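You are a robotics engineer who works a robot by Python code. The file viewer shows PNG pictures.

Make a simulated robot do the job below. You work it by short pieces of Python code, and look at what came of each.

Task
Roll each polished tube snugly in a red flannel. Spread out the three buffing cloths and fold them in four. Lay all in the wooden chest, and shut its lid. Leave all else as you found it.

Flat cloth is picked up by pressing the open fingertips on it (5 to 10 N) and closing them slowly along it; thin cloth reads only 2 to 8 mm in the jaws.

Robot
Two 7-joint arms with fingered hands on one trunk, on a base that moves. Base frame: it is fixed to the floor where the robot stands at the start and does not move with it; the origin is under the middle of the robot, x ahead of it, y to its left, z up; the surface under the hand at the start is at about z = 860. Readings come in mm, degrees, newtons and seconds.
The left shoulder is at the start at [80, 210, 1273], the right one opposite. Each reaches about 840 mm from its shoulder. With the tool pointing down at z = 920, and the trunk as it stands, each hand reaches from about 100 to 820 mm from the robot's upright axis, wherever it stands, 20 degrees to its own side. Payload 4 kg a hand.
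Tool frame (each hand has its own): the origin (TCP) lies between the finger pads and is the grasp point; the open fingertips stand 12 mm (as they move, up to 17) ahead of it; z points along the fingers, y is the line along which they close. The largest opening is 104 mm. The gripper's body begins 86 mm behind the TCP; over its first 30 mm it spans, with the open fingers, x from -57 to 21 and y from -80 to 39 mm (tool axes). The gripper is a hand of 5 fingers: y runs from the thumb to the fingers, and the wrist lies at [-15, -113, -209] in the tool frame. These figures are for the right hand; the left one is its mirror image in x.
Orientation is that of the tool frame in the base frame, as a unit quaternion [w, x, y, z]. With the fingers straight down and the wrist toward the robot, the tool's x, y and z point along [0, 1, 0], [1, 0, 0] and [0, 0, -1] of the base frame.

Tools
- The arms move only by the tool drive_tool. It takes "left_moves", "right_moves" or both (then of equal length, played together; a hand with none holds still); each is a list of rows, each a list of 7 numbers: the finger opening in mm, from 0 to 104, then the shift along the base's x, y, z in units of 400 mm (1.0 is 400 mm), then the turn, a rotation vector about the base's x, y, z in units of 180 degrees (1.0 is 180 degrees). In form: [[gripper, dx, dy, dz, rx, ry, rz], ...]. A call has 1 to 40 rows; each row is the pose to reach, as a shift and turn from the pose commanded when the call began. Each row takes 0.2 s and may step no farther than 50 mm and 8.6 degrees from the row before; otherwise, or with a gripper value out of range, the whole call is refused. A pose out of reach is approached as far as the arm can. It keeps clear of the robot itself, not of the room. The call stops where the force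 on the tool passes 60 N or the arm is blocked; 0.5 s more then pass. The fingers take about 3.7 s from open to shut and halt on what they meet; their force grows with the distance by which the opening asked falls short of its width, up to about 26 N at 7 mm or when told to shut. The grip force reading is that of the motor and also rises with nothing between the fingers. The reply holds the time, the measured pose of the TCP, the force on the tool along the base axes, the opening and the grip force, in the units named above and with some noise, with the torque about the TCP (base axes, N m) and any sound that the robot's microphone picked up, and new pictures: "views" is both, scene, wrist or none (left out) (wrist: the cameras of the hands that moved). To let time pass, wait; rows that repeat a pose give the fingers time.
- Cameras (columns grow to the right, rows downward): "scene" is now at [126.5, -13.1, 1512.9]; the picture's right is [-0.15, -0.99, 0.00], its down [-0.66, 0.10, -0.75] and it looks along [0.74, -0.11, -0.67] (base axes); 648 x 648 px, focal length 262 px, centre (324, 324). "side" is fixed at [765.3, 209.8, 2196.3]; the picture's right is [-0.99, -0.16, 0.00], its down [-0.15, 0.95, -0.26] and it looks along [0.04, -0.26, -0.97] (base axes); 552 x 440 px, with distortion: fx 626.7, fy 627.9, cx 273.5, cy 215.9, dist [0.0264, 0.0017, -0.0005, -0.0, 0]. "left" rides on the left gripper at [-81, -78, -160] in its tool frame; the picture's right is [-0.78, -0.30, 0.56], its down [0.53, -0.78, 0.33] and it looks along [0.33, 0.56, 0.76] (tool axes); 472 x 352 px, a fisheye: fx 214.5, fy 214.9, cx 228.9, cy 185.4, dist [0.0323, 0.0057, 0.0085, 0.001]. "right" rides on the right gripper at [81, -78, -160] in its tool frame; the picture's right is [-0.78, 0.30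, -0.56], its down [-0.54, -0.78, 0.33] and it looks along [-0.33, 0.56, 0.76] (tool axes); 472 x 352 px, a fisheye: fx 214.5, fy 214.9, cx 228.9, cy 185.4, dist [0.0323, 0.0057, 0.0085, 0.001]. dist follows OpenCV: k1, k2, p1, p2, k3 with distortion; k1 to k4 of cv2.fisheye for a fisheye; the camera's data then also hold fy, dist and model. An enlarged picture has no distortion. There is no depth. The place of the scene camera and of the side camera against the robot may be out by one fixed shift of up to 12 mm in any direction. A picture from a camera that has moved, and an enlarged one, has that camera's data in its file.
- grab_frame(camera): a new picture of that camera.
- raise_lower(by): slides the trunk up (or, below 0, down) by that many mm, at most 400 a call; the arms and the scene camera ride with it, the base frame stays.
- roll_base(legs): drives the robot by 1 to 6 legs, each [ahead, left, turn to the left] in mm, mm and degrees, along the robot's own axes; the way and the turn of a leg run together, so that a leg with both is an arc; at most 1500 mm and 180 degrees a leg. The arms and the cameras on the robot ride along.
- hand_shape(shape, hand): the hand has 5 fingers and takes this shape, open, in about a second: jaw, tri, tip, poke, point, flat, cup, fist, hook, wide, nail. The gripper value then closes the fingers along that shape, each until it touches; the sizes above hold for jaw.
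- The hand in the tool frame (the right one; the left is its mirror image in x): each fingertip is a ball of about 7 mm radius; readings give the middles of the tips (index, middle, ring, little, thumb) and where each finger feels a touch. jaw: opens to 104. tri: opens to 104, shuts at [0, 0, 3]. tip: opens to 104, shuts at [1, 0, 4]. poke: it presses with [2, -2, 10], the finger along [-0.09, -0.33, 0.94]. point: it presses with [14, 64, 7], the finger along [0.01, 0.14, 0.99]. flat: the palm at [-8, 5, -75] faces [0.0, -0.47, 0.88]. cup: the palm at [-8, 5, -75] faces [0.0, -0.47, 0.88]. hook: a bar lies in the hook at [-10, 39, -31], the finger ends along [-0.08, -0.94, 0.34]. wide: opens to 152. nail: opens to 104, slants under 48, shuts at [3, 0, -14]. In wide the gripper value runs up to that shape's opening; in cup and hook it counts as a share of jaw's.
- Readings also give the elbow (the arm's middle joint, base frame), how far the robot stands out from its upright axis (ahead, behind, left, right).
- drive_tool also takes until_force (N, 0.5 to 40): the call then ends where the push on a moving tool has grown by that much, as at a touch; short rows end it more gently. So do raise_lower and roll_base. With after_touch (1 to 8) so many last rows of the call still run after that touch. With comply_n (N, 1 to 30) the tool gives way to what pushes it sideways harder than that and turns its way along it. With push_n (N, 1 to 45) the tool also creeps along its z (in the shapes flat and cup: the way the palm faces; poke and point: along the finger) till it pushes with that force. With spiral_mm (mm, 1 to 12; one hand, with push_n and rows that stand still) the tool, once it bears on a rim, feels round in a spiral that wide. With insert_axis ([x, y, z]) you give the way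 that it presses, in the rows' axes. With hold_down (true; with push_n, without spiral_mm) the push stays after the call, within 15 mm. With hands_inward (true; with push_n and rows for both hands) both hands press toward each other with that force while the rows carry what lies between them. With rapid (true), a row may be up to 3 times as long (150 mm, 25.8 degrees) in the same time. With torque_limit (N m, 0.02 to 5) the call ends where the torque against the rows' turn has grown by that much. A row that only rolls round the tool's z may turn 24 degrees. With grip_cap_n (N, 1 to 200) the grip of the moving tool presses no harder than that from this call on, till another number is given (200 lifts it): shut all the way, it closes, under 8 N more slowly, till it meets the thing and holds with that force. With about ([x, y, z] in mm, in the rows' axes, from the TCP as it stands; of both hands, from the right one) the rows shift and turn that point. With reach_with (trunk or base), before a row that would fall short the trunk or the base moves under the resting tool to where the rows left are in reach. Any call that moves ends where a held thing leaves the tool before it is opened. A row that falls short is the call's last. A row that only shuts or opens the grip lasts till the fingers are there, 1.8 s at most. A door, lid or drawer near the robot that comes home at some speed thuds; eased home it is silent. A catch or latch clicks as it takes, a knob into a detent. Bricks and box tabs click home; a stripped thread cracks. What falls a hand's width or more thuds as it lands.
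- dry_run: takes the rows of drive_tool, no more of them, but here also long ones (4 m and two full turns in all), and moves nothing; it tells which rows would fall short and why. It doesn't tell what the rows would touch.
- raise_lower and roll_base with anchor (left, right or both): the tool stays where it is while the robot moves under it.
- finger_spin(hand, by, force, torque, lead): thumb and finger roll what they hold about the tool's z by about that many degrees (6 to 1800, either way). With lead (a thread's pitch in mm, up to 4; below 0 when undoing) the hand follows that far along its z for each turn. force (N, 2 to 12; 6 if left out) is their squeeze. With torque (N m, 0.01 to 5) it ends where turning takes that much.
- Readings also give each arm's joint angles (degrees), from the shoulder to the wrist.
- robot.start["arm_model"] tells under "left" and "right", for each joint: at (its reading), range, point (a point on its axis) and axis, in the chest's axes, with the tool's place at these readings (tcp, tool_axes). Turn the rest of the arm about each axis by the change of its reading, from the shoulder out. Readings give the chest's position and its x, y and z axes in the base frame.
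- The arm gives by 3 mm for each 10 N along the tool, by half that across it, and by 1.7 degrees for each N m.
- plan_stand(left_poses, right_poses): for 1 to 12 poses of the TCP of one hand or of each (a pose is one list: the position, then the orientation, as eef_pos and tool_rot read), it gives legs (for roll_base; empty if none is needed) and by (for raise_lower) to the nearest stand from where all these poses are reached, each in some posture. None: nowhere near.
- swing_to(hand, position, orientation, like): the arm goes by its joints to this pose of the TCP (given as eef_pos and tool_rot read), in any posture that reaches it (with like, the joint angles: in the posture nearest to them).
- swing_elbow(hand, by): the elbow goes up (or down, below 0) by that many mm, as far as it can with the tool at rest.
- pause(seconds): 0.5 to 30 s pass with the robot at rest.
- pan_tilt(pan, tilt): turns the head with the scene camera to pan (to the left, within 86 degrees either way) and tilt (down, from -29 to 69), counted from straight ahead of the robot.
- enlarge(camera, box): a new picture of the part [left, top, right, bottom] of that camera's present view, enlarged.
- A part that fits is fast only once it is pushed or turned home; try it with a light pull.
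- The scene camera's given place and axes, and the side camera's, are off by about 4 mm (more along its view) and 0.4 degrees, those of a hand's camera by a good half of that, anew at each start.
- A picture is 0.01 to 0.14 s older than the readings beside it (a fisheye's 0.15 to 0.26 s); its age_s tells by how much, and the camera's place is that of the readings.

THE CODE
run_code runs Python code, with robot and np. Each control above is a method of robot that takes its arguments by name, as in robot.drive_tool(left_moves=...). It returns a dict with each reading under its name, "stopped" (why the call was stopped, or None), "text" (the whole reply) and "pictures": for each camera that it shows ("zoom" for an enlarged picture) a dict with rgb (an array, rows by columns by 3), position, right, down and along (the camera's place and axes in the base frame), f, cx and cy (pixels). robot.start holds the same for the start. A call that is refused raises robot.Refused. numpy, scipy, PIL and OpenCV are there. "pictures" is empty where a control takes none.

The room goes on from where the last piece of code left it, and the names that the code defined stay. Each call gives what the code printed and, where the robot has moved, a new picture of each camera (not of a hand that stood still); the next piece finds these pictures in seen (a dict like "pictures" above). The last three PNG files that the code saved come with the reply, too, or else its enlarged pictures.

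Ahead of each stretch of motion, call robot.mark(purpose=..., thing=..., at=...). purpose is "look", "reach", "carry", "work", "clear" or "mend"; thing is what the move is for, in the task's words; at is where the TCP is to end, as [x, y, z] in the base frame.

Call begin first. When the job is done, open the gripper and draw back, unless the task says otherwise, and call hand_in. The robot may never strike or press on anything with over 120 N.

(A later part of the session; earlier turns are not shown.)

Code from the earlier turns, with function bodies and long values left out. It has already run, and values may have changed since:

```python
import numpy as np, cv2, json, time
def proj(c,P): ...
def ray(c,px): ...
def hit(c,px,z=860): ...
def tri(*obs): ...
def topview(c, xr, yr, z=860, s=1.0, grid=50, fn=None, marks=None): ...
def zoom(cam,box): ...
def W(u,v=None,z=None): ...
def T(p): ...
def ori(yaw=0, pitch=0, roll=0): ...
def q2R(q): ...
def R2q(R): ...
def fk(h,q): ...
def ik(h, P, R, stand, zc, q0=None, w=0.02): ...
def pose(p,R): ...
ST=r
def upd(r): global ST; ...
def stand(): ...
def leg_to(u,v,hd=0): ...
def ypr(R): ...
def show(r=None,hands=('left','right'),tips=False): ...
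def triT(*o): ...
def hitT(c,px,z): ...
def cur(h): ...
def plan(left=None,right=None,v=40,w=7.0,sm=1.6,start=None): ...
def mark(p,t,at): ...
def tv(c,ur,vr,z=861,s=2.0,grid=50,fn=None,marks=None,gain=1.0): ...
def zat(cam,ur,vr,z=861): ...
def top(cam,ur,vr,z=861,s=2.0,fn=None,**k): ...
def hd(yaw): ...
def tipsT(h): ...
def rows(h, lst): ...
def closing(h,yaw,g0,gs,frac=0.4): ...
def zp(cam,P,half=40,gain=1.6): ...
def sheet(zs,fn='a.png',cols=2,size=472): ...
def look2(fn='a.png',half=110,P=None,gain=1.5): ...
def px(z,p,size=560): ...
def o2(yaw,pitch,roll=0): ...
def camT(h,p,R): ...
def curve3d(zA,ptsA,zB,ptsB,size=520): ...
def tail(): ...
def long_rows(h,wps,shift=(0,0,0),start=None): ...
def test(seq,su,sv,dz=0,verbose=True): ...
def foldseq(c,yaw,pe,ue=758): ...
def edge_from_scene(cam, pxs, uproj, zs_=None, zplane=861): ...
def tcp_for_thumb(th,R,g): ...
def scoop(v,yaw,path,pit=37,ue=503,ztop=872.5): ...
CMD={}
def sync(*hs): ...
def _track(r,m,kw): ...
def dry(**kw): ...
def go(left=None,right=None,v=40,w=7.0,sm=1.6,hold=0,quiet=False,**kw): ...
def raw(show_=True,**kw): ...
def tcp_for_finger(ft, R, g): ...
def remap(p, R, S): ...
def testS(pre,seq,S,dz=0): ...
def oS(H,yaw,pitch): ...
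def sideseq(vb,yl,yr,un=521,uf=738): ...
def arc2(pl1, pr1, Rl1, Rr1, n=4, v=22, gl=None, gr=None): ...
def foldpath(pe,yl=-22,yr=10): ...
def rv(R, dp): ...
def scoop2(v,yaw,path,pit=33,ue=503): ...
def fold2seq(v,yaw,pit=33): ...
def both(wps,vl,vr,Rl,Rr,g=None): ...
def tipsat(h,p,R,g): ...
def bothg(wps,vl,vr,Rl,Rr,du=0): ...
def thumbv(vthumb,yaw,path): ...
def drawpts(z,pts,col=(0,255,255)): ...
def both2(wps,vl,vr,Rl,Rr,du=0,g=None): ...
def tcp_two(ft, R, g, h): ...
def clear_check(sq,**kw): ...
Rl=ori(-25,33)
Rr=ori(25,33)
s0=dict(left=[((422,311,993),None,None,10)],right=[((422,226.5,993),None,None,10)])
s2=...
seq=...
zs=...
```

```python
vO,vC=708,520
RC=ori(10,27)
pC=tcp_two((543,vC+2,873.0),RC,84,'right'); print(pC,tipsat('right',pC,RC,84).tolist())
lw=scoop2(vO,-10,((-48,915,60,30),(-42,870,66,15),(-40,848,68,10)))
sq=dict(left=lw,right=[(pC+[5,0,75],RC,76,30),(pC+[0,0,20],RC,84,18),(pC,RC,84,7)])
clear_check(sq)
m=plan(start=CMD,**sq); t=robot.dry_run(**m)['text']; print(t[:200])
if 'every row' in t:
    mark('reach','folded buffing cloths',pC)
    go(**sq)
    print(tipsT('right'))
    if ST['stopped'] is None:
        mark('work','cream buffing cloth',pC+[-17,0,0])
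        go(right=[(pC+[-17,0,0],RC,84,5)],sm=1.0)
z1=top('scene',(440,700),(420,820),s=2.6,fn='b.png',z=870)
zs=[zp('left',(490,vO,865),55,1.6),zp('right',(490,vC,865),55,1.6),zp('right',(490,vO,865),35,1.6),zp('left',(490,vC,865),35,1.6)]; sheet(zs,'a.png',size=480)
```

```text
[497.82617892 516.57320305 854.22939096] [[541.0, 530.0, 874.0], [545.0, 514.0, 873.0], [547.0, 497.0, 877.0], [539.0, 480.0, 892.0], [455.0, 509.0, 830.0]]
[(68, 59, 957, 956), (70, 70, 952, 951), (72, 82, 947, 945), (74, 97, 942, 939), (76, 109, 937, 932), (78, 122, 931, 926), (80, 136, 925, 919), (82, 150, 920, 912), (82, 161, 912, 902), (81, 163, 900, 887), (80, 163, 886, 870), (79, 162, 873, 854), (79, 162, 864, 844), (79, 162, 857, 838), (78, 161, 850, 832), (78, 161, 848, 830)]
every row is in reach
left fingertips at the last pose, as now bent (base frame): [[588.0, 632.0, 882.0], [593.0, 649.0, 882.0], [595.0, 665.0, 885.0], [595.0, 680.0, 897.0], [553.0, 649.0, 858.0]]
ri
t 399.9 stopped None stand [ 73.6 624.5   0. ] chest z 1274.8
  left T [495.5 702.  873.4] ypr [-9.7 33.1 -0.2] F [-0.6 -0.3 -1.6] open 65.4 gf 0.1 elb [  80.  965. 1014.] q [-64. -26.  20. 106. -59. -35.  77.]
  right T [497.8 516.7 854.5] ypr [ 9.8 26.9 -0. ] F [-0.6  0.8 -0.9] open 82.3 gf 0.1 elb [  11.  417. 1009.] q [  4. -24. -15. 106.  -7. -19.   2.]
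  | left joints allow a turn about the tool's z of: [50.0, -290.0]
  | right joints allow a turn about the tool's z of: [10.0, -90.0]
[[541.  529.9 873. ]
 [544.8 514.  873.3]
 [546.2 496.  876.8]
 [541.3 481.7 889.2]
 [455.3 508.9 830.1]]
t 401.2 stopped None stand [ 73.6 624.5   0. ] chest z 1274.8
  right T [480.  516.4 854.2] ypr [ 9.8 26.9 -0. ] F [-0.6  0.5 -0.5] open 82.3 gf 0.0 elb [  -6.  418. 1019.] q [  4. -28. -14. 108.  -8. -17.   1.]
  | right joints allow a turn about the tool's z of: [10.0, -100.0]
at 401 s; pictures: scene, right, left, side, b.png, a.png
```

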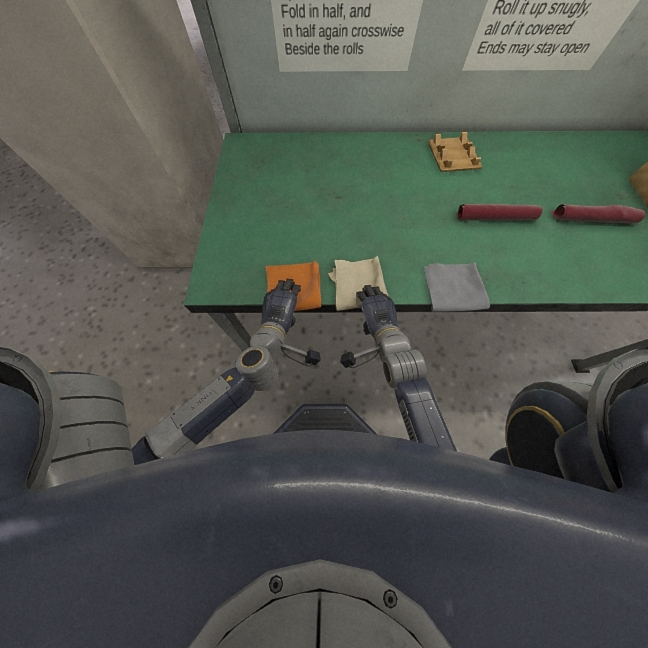

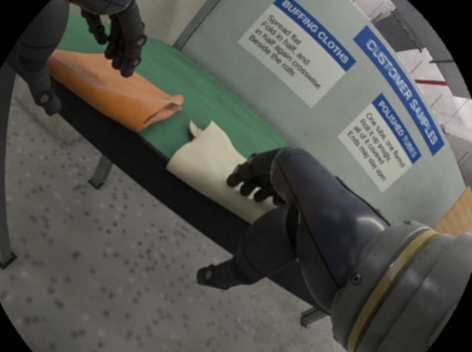

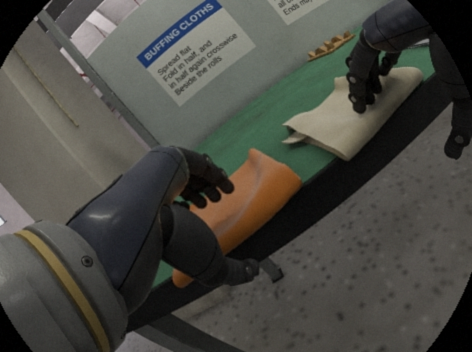

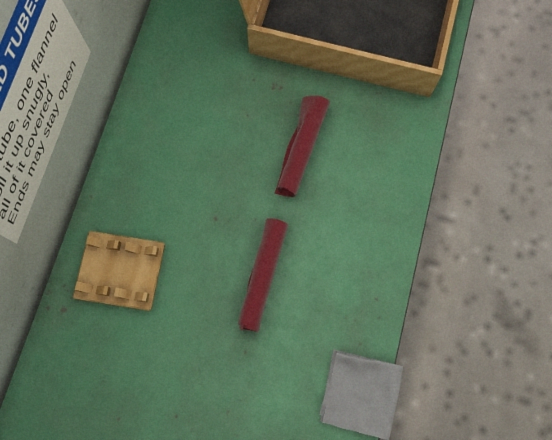

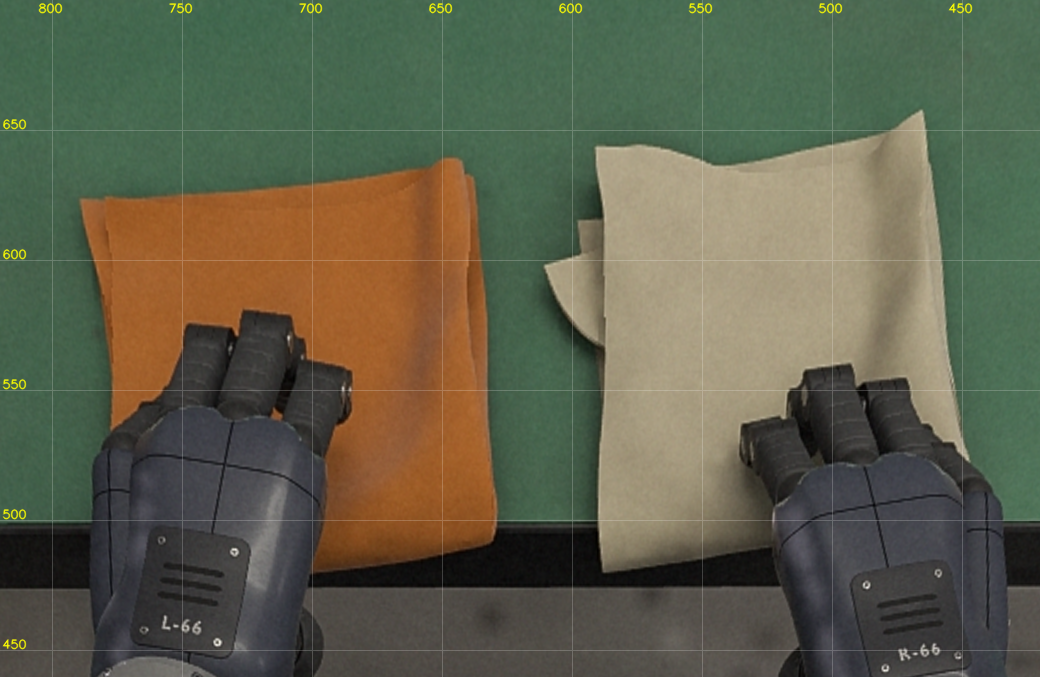

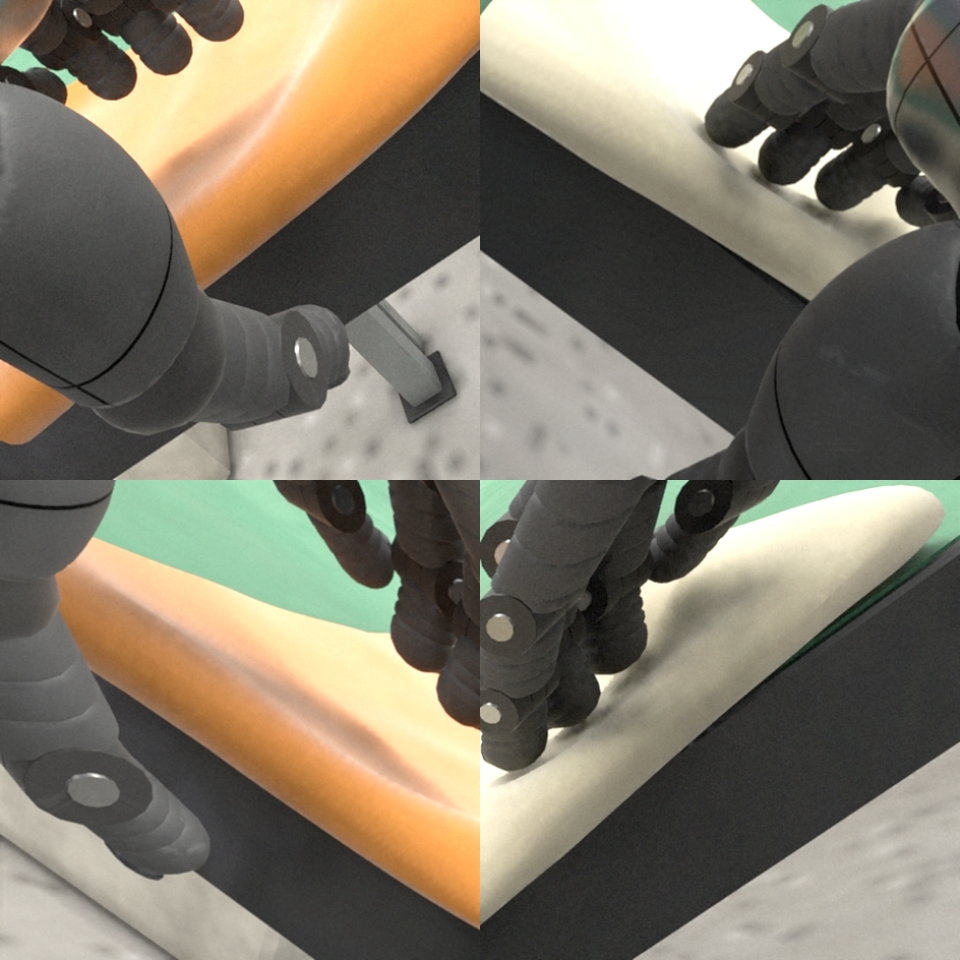

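```python
p0=CMD['right'][0]
mark('work','cream buffing cloth',p0+[-11,0,-6])
go(right=[(p0+[2,0,-6],RC,84,3),(p0+[-11,0,-6],RC,84,4)],sm=1.0)
print(tipsT('right'))
z1=top('scene',(440,700),(420,820),s=2.6,fn='b.png',z=870)
zs=[zp('right',(490,vC,865),55,1.6),zp('left',(490,vC,865),45,1.6)]; sheet(zs,'a.png',size=480)
```

```text
t 402.9 stopped None stand [ 73.6 624.5   0. ] chest z 1274.8
  right T [469.6 516.5 850. ] ypr [ 9.8 27.2 -0. ] F [-0.2 -0.8  2.5] open 82.6 gf 0.0 elb [ -16.  419. 1025.] q [  4. -30. -14. 108.  -8. -14.   1.]
  | right joints allow a turn about the tool's z of: [10.0, -100.0]
[[514.2 530.6 869.6]
 [516.4 513.8 869.1]
 [517.9 495.8 872.5]
 [512.9 481.5 884.9]
 [427.1 508.7 825.4]]
at 403 s; pictures: scene, right, side, b.png, a.png
```

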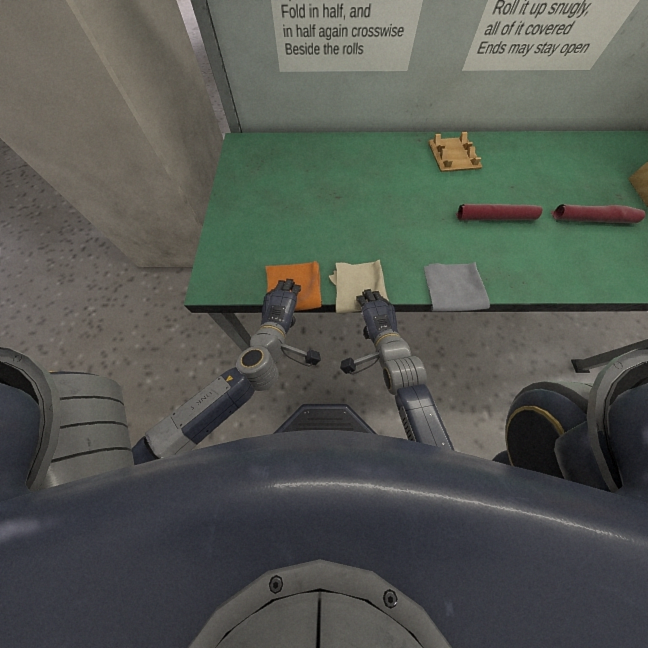

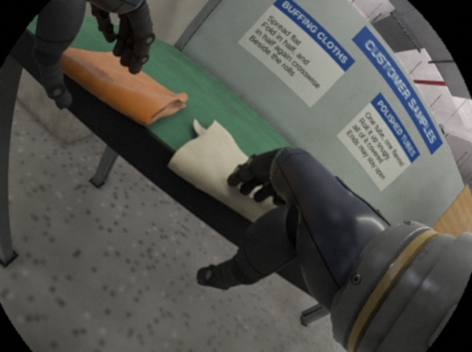

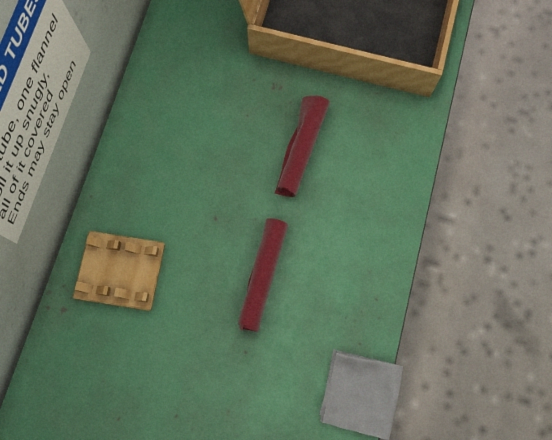

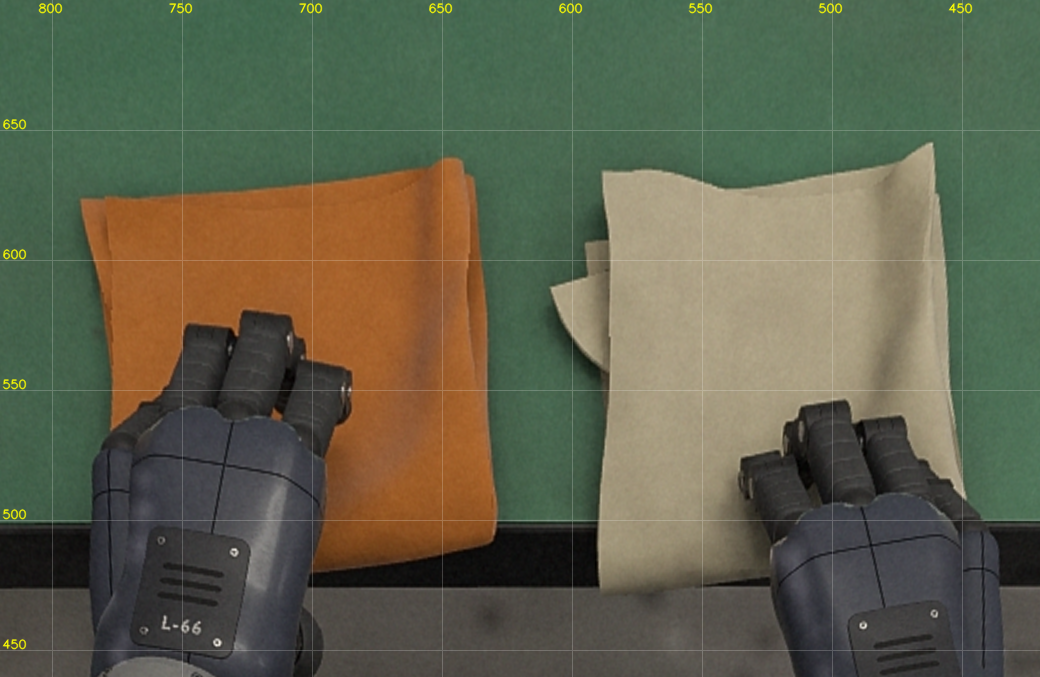

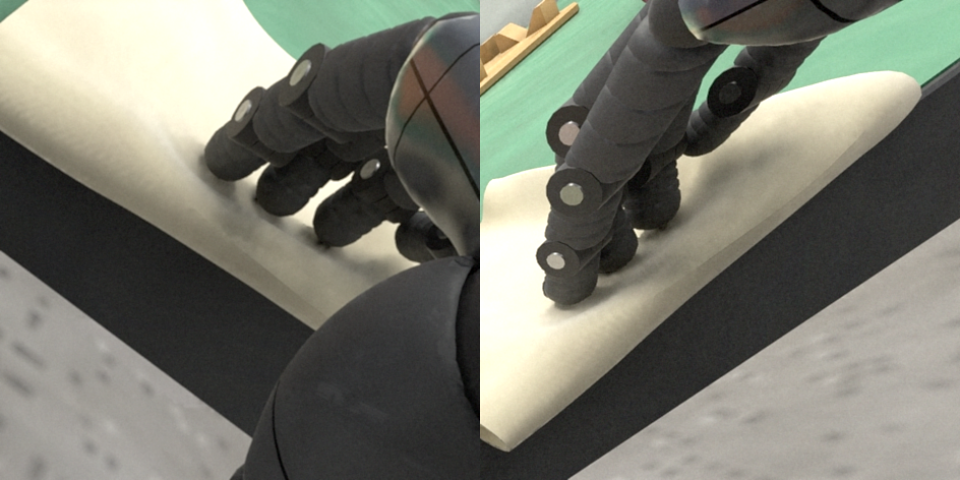

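```python
vO,vC=707,519
p1=((-30,842,74,14),(-11,843,72,8)); p2=((-12,856,58,6),(-10,870,46,6),(4,872,42,5))
r0=[(CMD['right'][0]+[3,0,12],ori(10,28),82,10)]
sq=dict(left=[(None,None,None)]+scoop2(vO,-10,p1+p2),right=r0+scoop2(vC,10,p1+p2))
clear_check(sq,sm=1.0)
m=plan(start=CMD,**sq,sm=1.0); t=robot.dry_run(**m)['text']; print(t[:120])
if 'every row' in t:
    mark('reach','folded buffing cloths',sq['left'][-1][0])
    go(**sq,sm=1.0)
print(tipsT('left')[[0,4]],tipsT('right')[[0,4]])
zs=[zp('left',(500,vO,878),55,1.6),zp('right',(500,vC,878),55,1.6),zp('right',(500,vO,878),35,1.6),zp('left',(500,vC,878),35,1.6)]; sheet(zs,'a.png',size=480)
z1=top('scene',(440,700),(420,820),s=2.6,fn='b.png',z=870)
```

```text
[(79, 162, 848, 828), (78, 160, 847, 836), (74, 155, 845, 839), (70, 151, 843, 841), (69, 150, 842, 842), (69, 150, 843, 843), (70, 152, 846, 846), (70, 154, 851, 851), (71, 156, 857, 857), (72, 158, 863, 863), (73, 158, 869, 869), (73, 158, 871, 871), (74, 160, 872, 872), (74, 160, 872, 872)]
every row is in reach
left fingertips at the last pose, as now bent (base frame): [[636.0, 625.0, 909.0], [641.0, 641.0,
t 406.1 stopped None stand [ 73.6 624.5   0. ] chest z 1274.8
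  left T [528.5 702.9 890.2] ypr [-9.8 33.  -0.2] F [-3.3 -3.  -2.8] open 41.5 gf 0.1 elb [  92.  944. 1002.] q [-66. -22.  28. 106. -47. -33.  64.]
  right T [529.3 523.1 890.1] ypr [10.1 32.9 -0.1] F [ 0.4 -0.3 -0.2] open 41.7 gf 0.0 elb [  29.  419. 1000.] q [  5. -20. -17. 106.  -8. -17.   2.]
  | left joints allow a turn about the tool's z of: [40.0, -290.0]
  | right joints allow a turn about the tool's z of: [10.0, -160.0]
[[552.7 692.5 902.1]
 [506.6 706.3 871.5]] [[553.7 533.5 901.1]
 [507.5 518.5 871.8]]
at 406 s; pictures: scene, right, left, side, a.png, b.png
```

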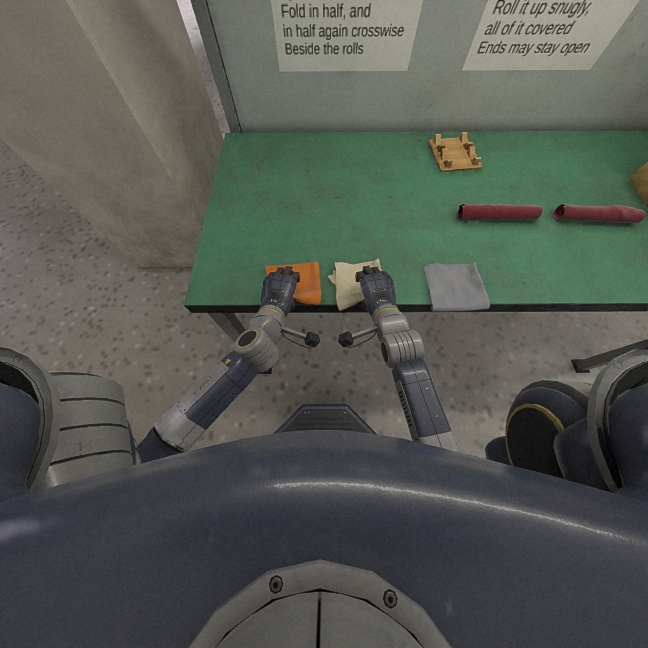

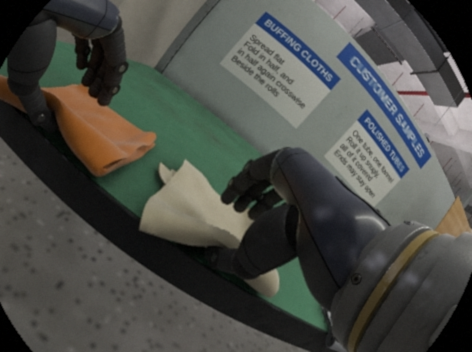

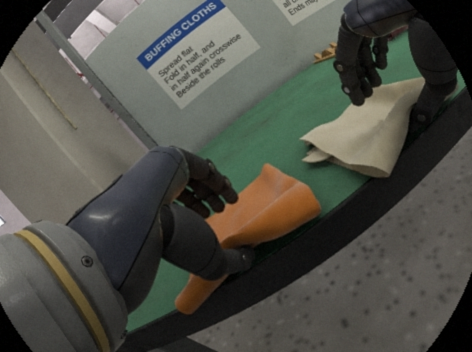

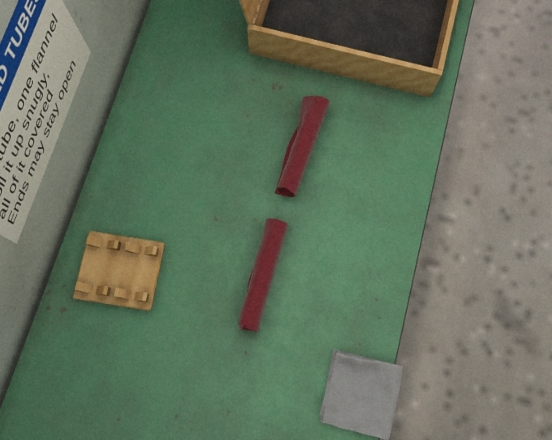

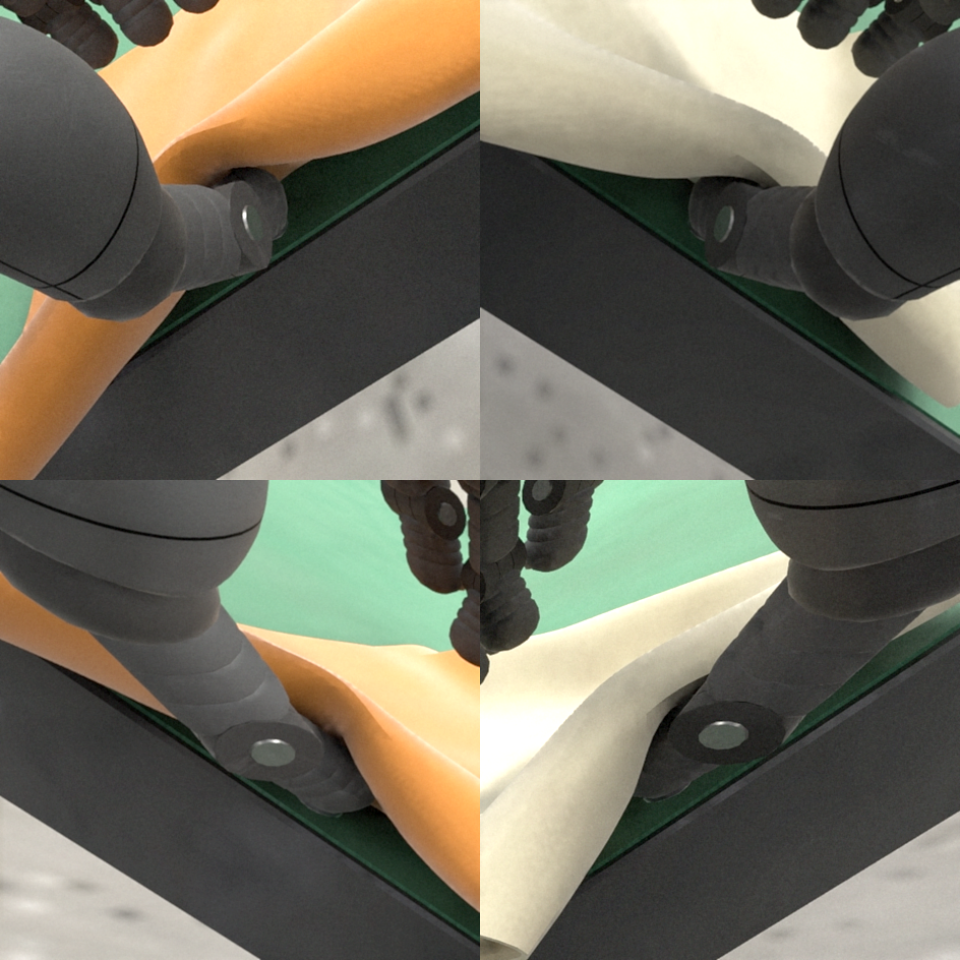

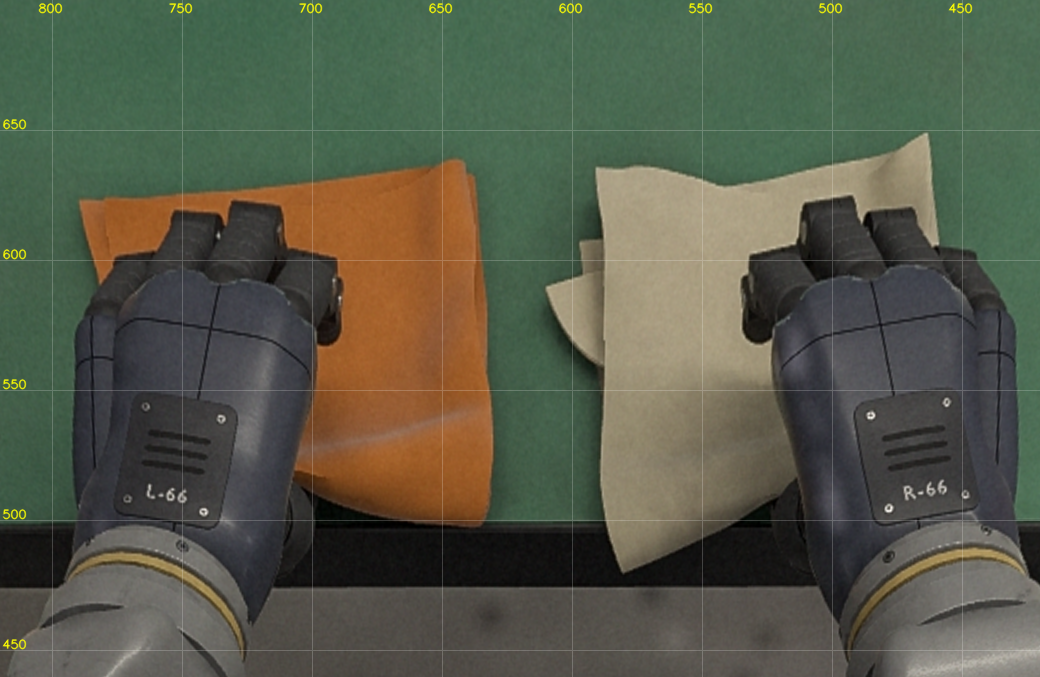

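```python
RL=ori(-10,33); RR=ori(10,33)
go(left=[((515,vO-1.5,879),RL,0,5)],right=[((515,vC+1.5,879),RR,0,5)],sm=1.0,hold=3,grip_cap_n=18)
zs=[zp('left',(505,vO,880),55,1.6),zp('right',(505,vC,880),55,1.6),zp('right',(505,vO,880),35,1.6),zp('left',(505,vC,880),35,1.6)]; sheet(zs,'a.png',size=480)
print(tipsT('left')[[0,1,4]],tipsT('right')[[0,1,4]])
```

```text
t 408.8 stopped None stand [ 73.6 624.5   0. ] chest z 1274.1
  left T [514.9 705.4 879.2] ypr [-9.8 33.  -0.2] F [-2.2 -1.2 -0.5] open 0.0 gf 17.6 elb [  87.  955. 1008.] q [-66. -24.  25. 105. -53. -33.  71.]
  right T [514.5 520.3 879.7] ypr [10.1 32.9 -0.1] F [-1.9 -0.7  0.3] open 0.0 gf 18.6 elb [  14.  417. 1006.] q [  4. -23. -15. 106.  -7. -14.   1.]
  | left_mean force: [-2.43, -1.02, -0.51]
  | right_mean force: [-1.57, -0.53, -0.23]
  | left joints allow a turn about the tool's z of: [50.0, -290.0]
  | right joints allow a turn about the tool's z of: [10.0, 0.0]
[[520.1 697.  877.5]
 [522.5 716.  877.6]
 [508.7 706.3 870.6]] [[519.1 529.  877.9]
 [526.4 511.5 878. ]
 [507.7 520.3 870.5]]
at 409 s; pictures: scene, right, left, side, a.png
```

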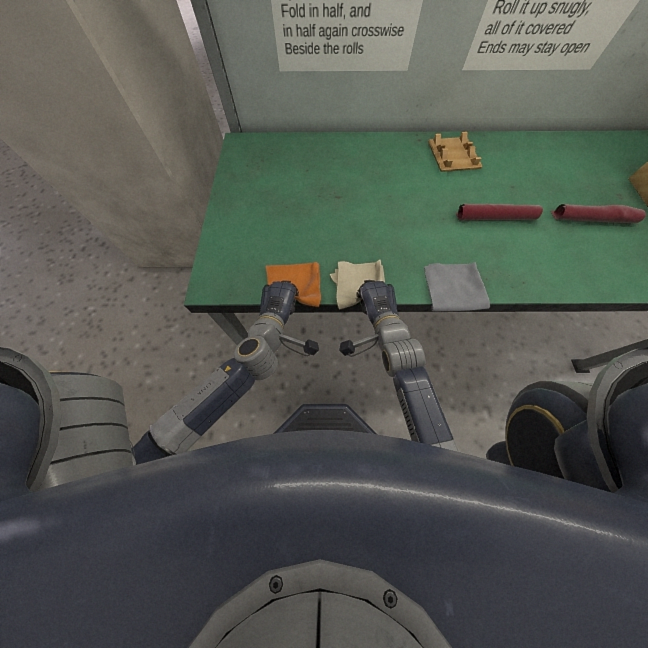

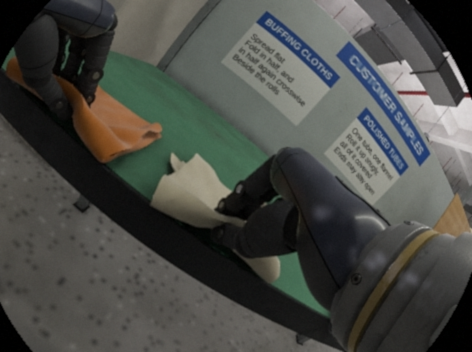

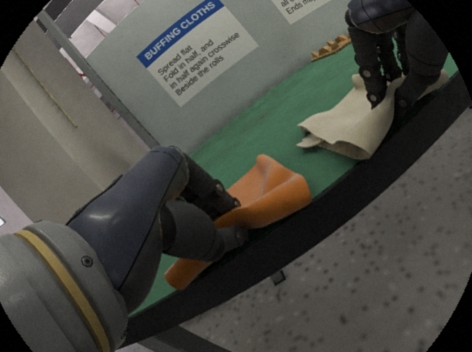

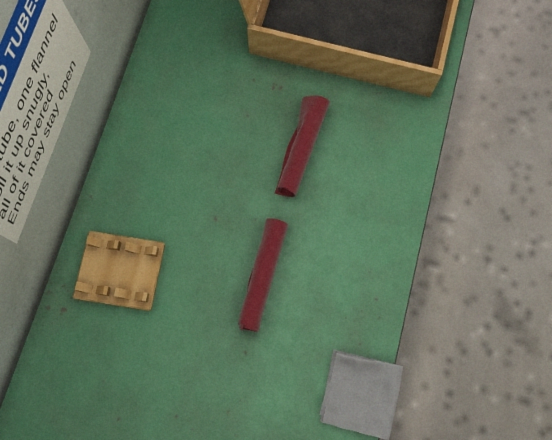

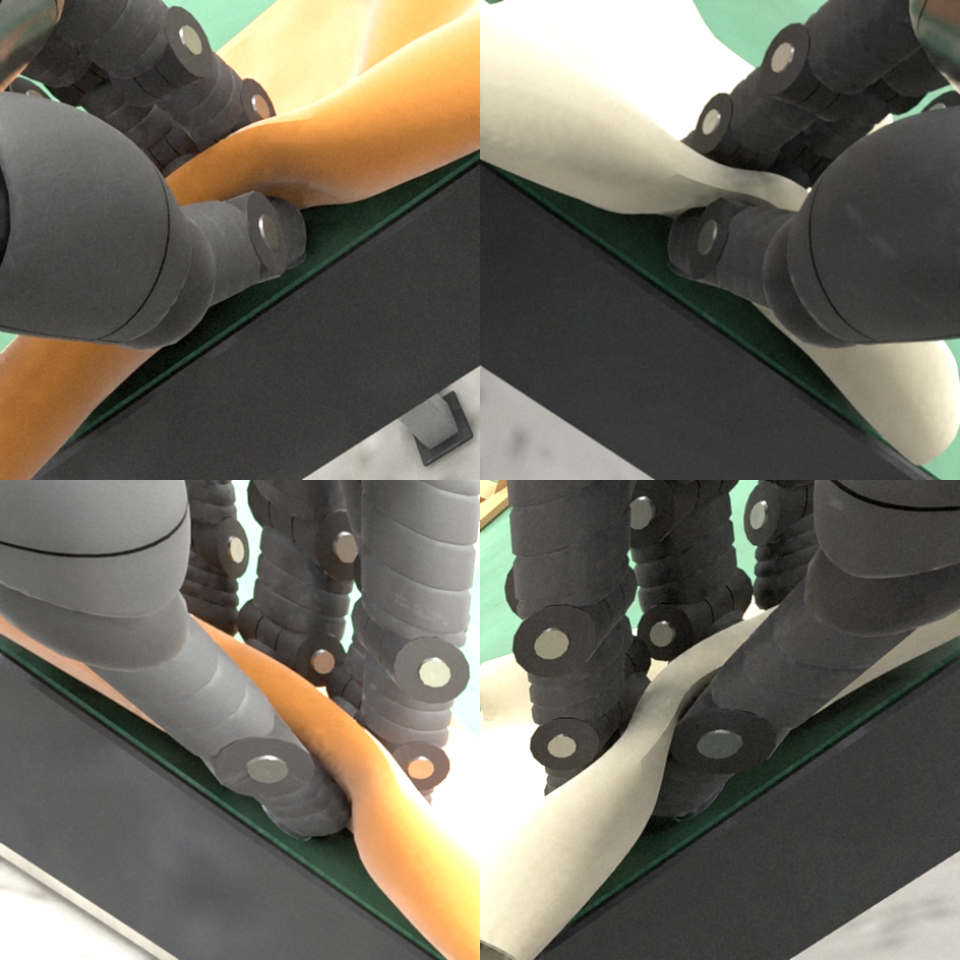

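```python
seq=dict(left=[((522,706,915),ori(-10,30),None,12),((560,710,1020),ori(-10,18),None,22),((570,714,1135),ori(-10,12),None,26)],
         right=[((522,521,915),ori(10,30),None,12),((560,528,1020),ori(8,18),None,22),((570,534,1135),ori(6,12),None,26)])
clear_check(seq)
mark('carry','folded buffing cloths',(570,714,1135))
dry(**seq); go(**seq)
zs=[zp('left',(570,660,1070),110),zp('right',(570,590,1070),110),zp('scene',(570,624,1070),90)]; sheet(zs,'a.png',cols=3,size=520)
```

```text
[(78, 170, 876, 876), (78, 170, 886, 886), (77, 171, 897, 897), (76, 170, 909, 909), (74, 170, 927, 927), (71, 169, 947, 947), (68, 169, 966, 966), (65, 169, 986, 986), (62, 168, 1006, 1006), (60, 167, 1028, 1028), (57, 167, 1052, 1052), (55, 167, 1077, 1077), (53, 167, 1101, 1101), (51, 166, 1122, 1122), (50, 166, 1130, 1130)]
15 rows: every row is in reach
t 412.8 stopped None stand [ 73.6 624.5   0. ] chest z 1274.2
  left T [ 570.1  713.5 1135. ] ypr [-10.1  12.   -0.1] F [-0.2 -2.8 -3. ] open 0.0 gf 18.2 elb [ 277.  646. 1075.] q [ -52.   51.   44.  117.  -29. -100.  -25.]
  right T [ 570.3  533.6 1134.9] ypr [ 6.  12.2  0. ] F [-1.3  0.6 -0.8] open 0.0 gf 18.6 elb [ 340.  410. 1040.] q [  -1.   42.  -21.  116.    1. -109.   18.]
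  | left joints allow a turn about the tool's z of: [40.0, -160.0]
  | right joints allow a turn about the tool's z of: [50.0, -220.0]
at 413 s; pictures: scene, right, left, side, a.png
```

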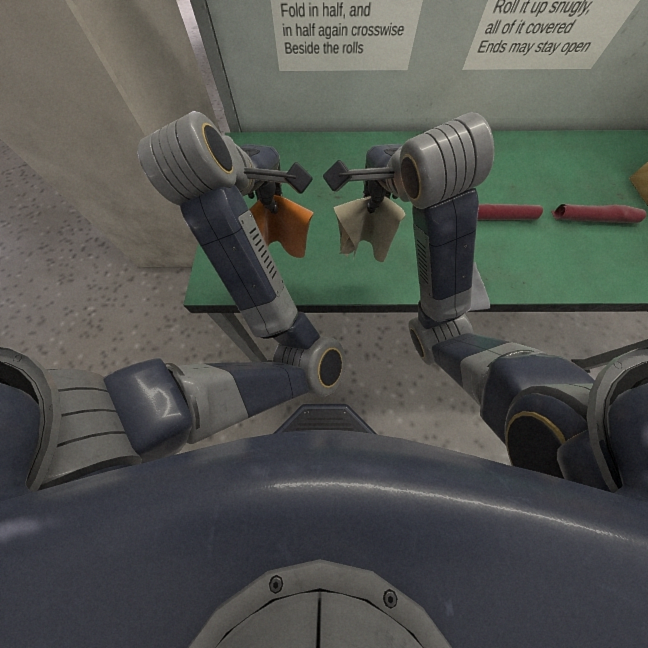

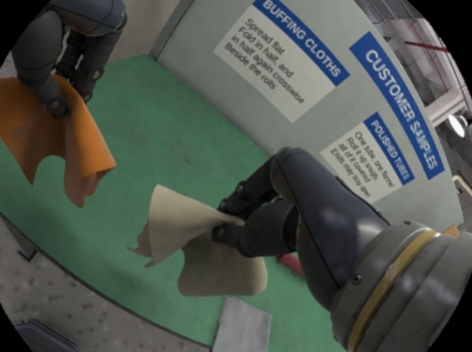

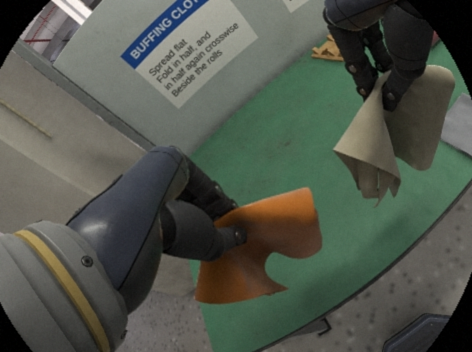

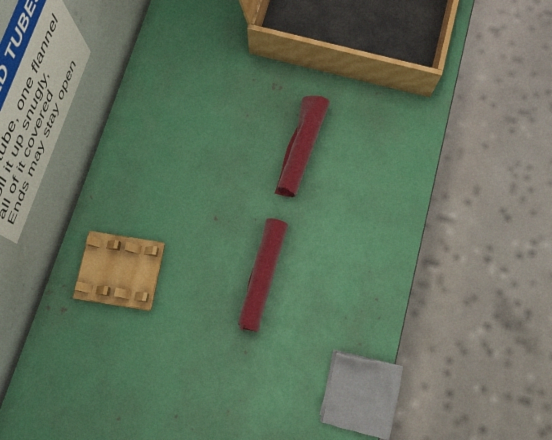

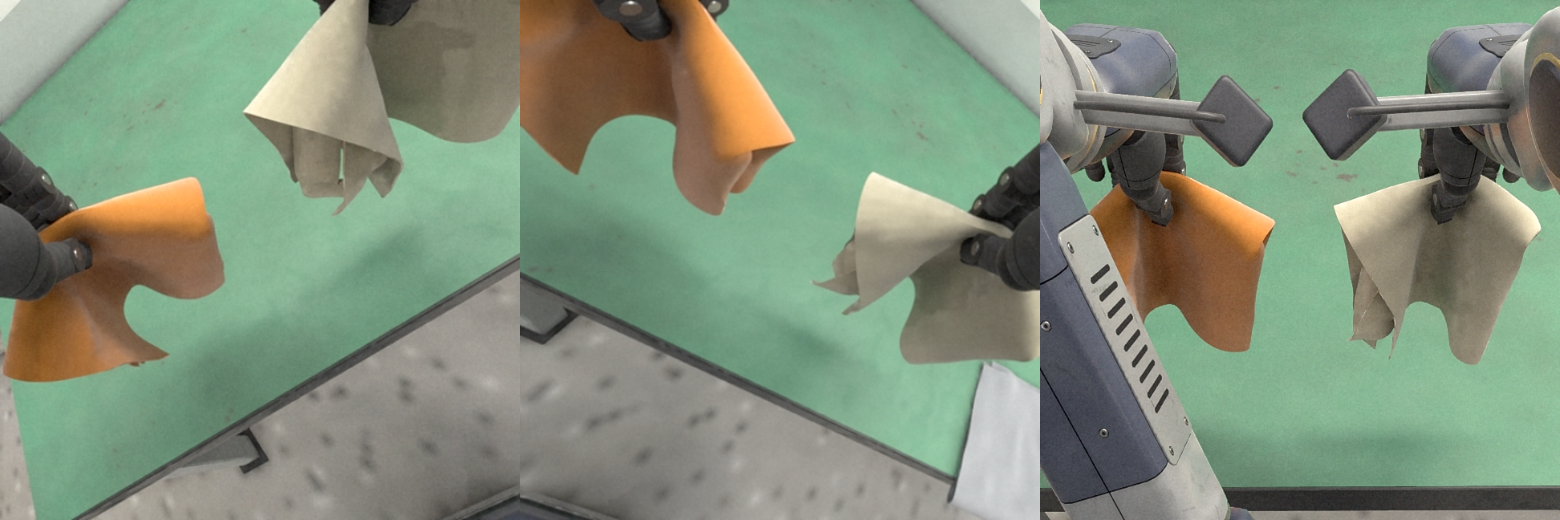

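```python
s=520
print('cream left tip',triT(px(zs[0],(390,199),s),px(zs[1],(843-520,314),s),px(zs[2],(1391-1040,360),s)))
print('cream crease left',triT(px(zs[0],(244,113),s),px(zs[1],(873-520,172),s),px(zs[2],(1334-1040,205),s)))
print('orange crease right',triT(px(zs[0],(196,178),s),px(zs[1],(794-520,141),s),px(zs[2],(1274-1040,221),s)))
print('orange right bottom',triT(px(zs[0],(221,285),s),px(zs[1],(720-520,214),s),px(zs[2],(1249-1040,349),s)))
print('orange left tip',triT(px(zs[0],(168,356),s),px(zs[1],(578-520,174),s)))
print('cream right bottom',triT(px(zs[1],(905-520,360),s),px(zs[2],(1470-1040,363),s)))
```

```text
cream left tip (array([ 541.3,  554.5, 1001.2]), array([1.8, 2.1, 0.4]))
cream crease left (array([ 567.8,  602.1, 1127.3]), array([0.4, 0.6, 1. ]))
orange crease right (array([ 560.6,  640.9, 1120.4]), array([0.8, 0.6, 1.2]))
orange right bottom (array([565.7, 670.3, 982.5]), array([4.5, 2.2, 2.5]))
orange left tip (array([542. , 740.7, 986.2]), array([1., 1.]))
cream right bottom (array([ 537.1,  493.9, 1001.4]), array([1., 1.]))
at 413 s; pictures: none, as the robot has not moved
```

```python
mark('carry','folded buffing cloths',(650,-532,1205))
r=upd(robot.raise_lower(by=70)); sync()
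r=upd(robot.roll_base(legs=[leg_to(150,-622,0)])); sync(); show()
```

```text
t 420.9 stopped None stand [ 144.9 -629.4   -0.1] chest z 1344.0
  left T [ 644.1 -541.1 1205.3] ypr [-10.1  11.9  -0. ] F [-1.6 -0.4 -0.2] open 0.0 gf 18.7 elb [ 352. -606. 1145.] q [ -52.   51.   44.  117.  -29. -100.  -25.]
  right T [ 644.  -720.3 1204.8] ypr [ 6.  12.3  0.1] F [-0.6 -0.5 -0.6] open 0.0 gf 17.6 elb [ 414. -843. 1110.] q [  -1.   42.  -21.  117.    1. -109.   18.]
at 421 s; pictures: scene, right, left, side
```

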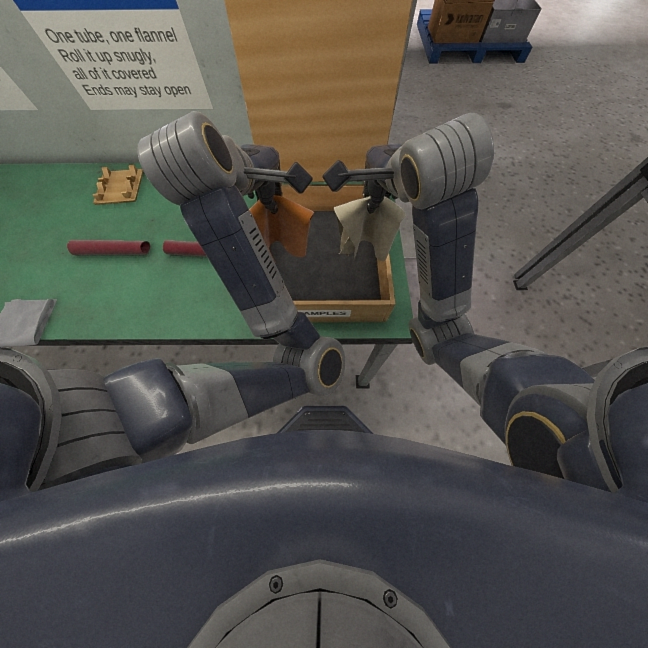

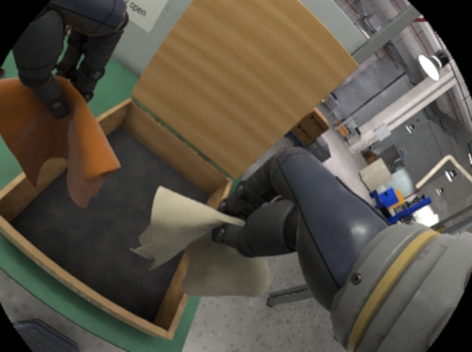

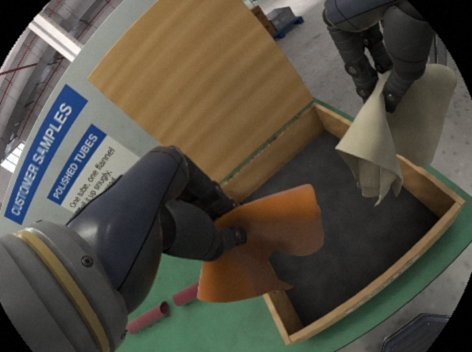

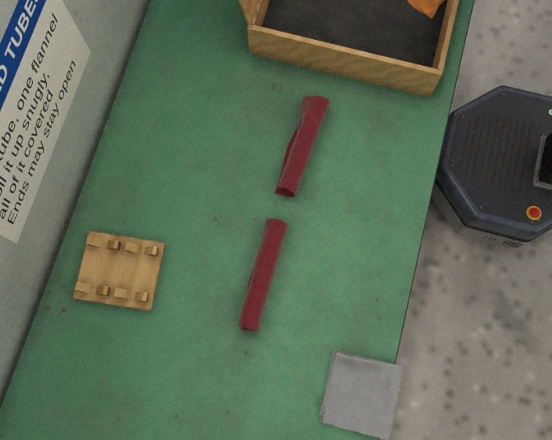

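```python
pts={'FL':(557,-432,962),'FR':(557,-812,962),'BL':(997,-432,962),'BR':(997,-812,962)}
Z={}
ims=[]
for n in ('FR','FL'):
    for c in ('left','right','scene','side'):
        try:
            z=zp(c,pts[n],28,1.5); Z[n,c]=z; ims.append(drawpts(z,[pts[n]]))
        except Exception as e: print(n,c,e); ims.append(np.zeros((100,100,3),np.uint8))
sheet(ims,'a.png',cols=4,size=380)
ims=[]
for n in ('BR','BL'):
    for c in ('left','right','scene','side'):
        try:
            z=zp(c,pts[n],28,1.5); Z[n,c]=z; ims.append(drawpts(z,[pts[n]]))
        except Exception as e: print(n,c,e); ims.append(np.zeros((100,100,3),np.uint8))
sheet(ims,'b.png',cols=4,size=380)
```

```text
at 424 s; pictures: a.png, b.png
```

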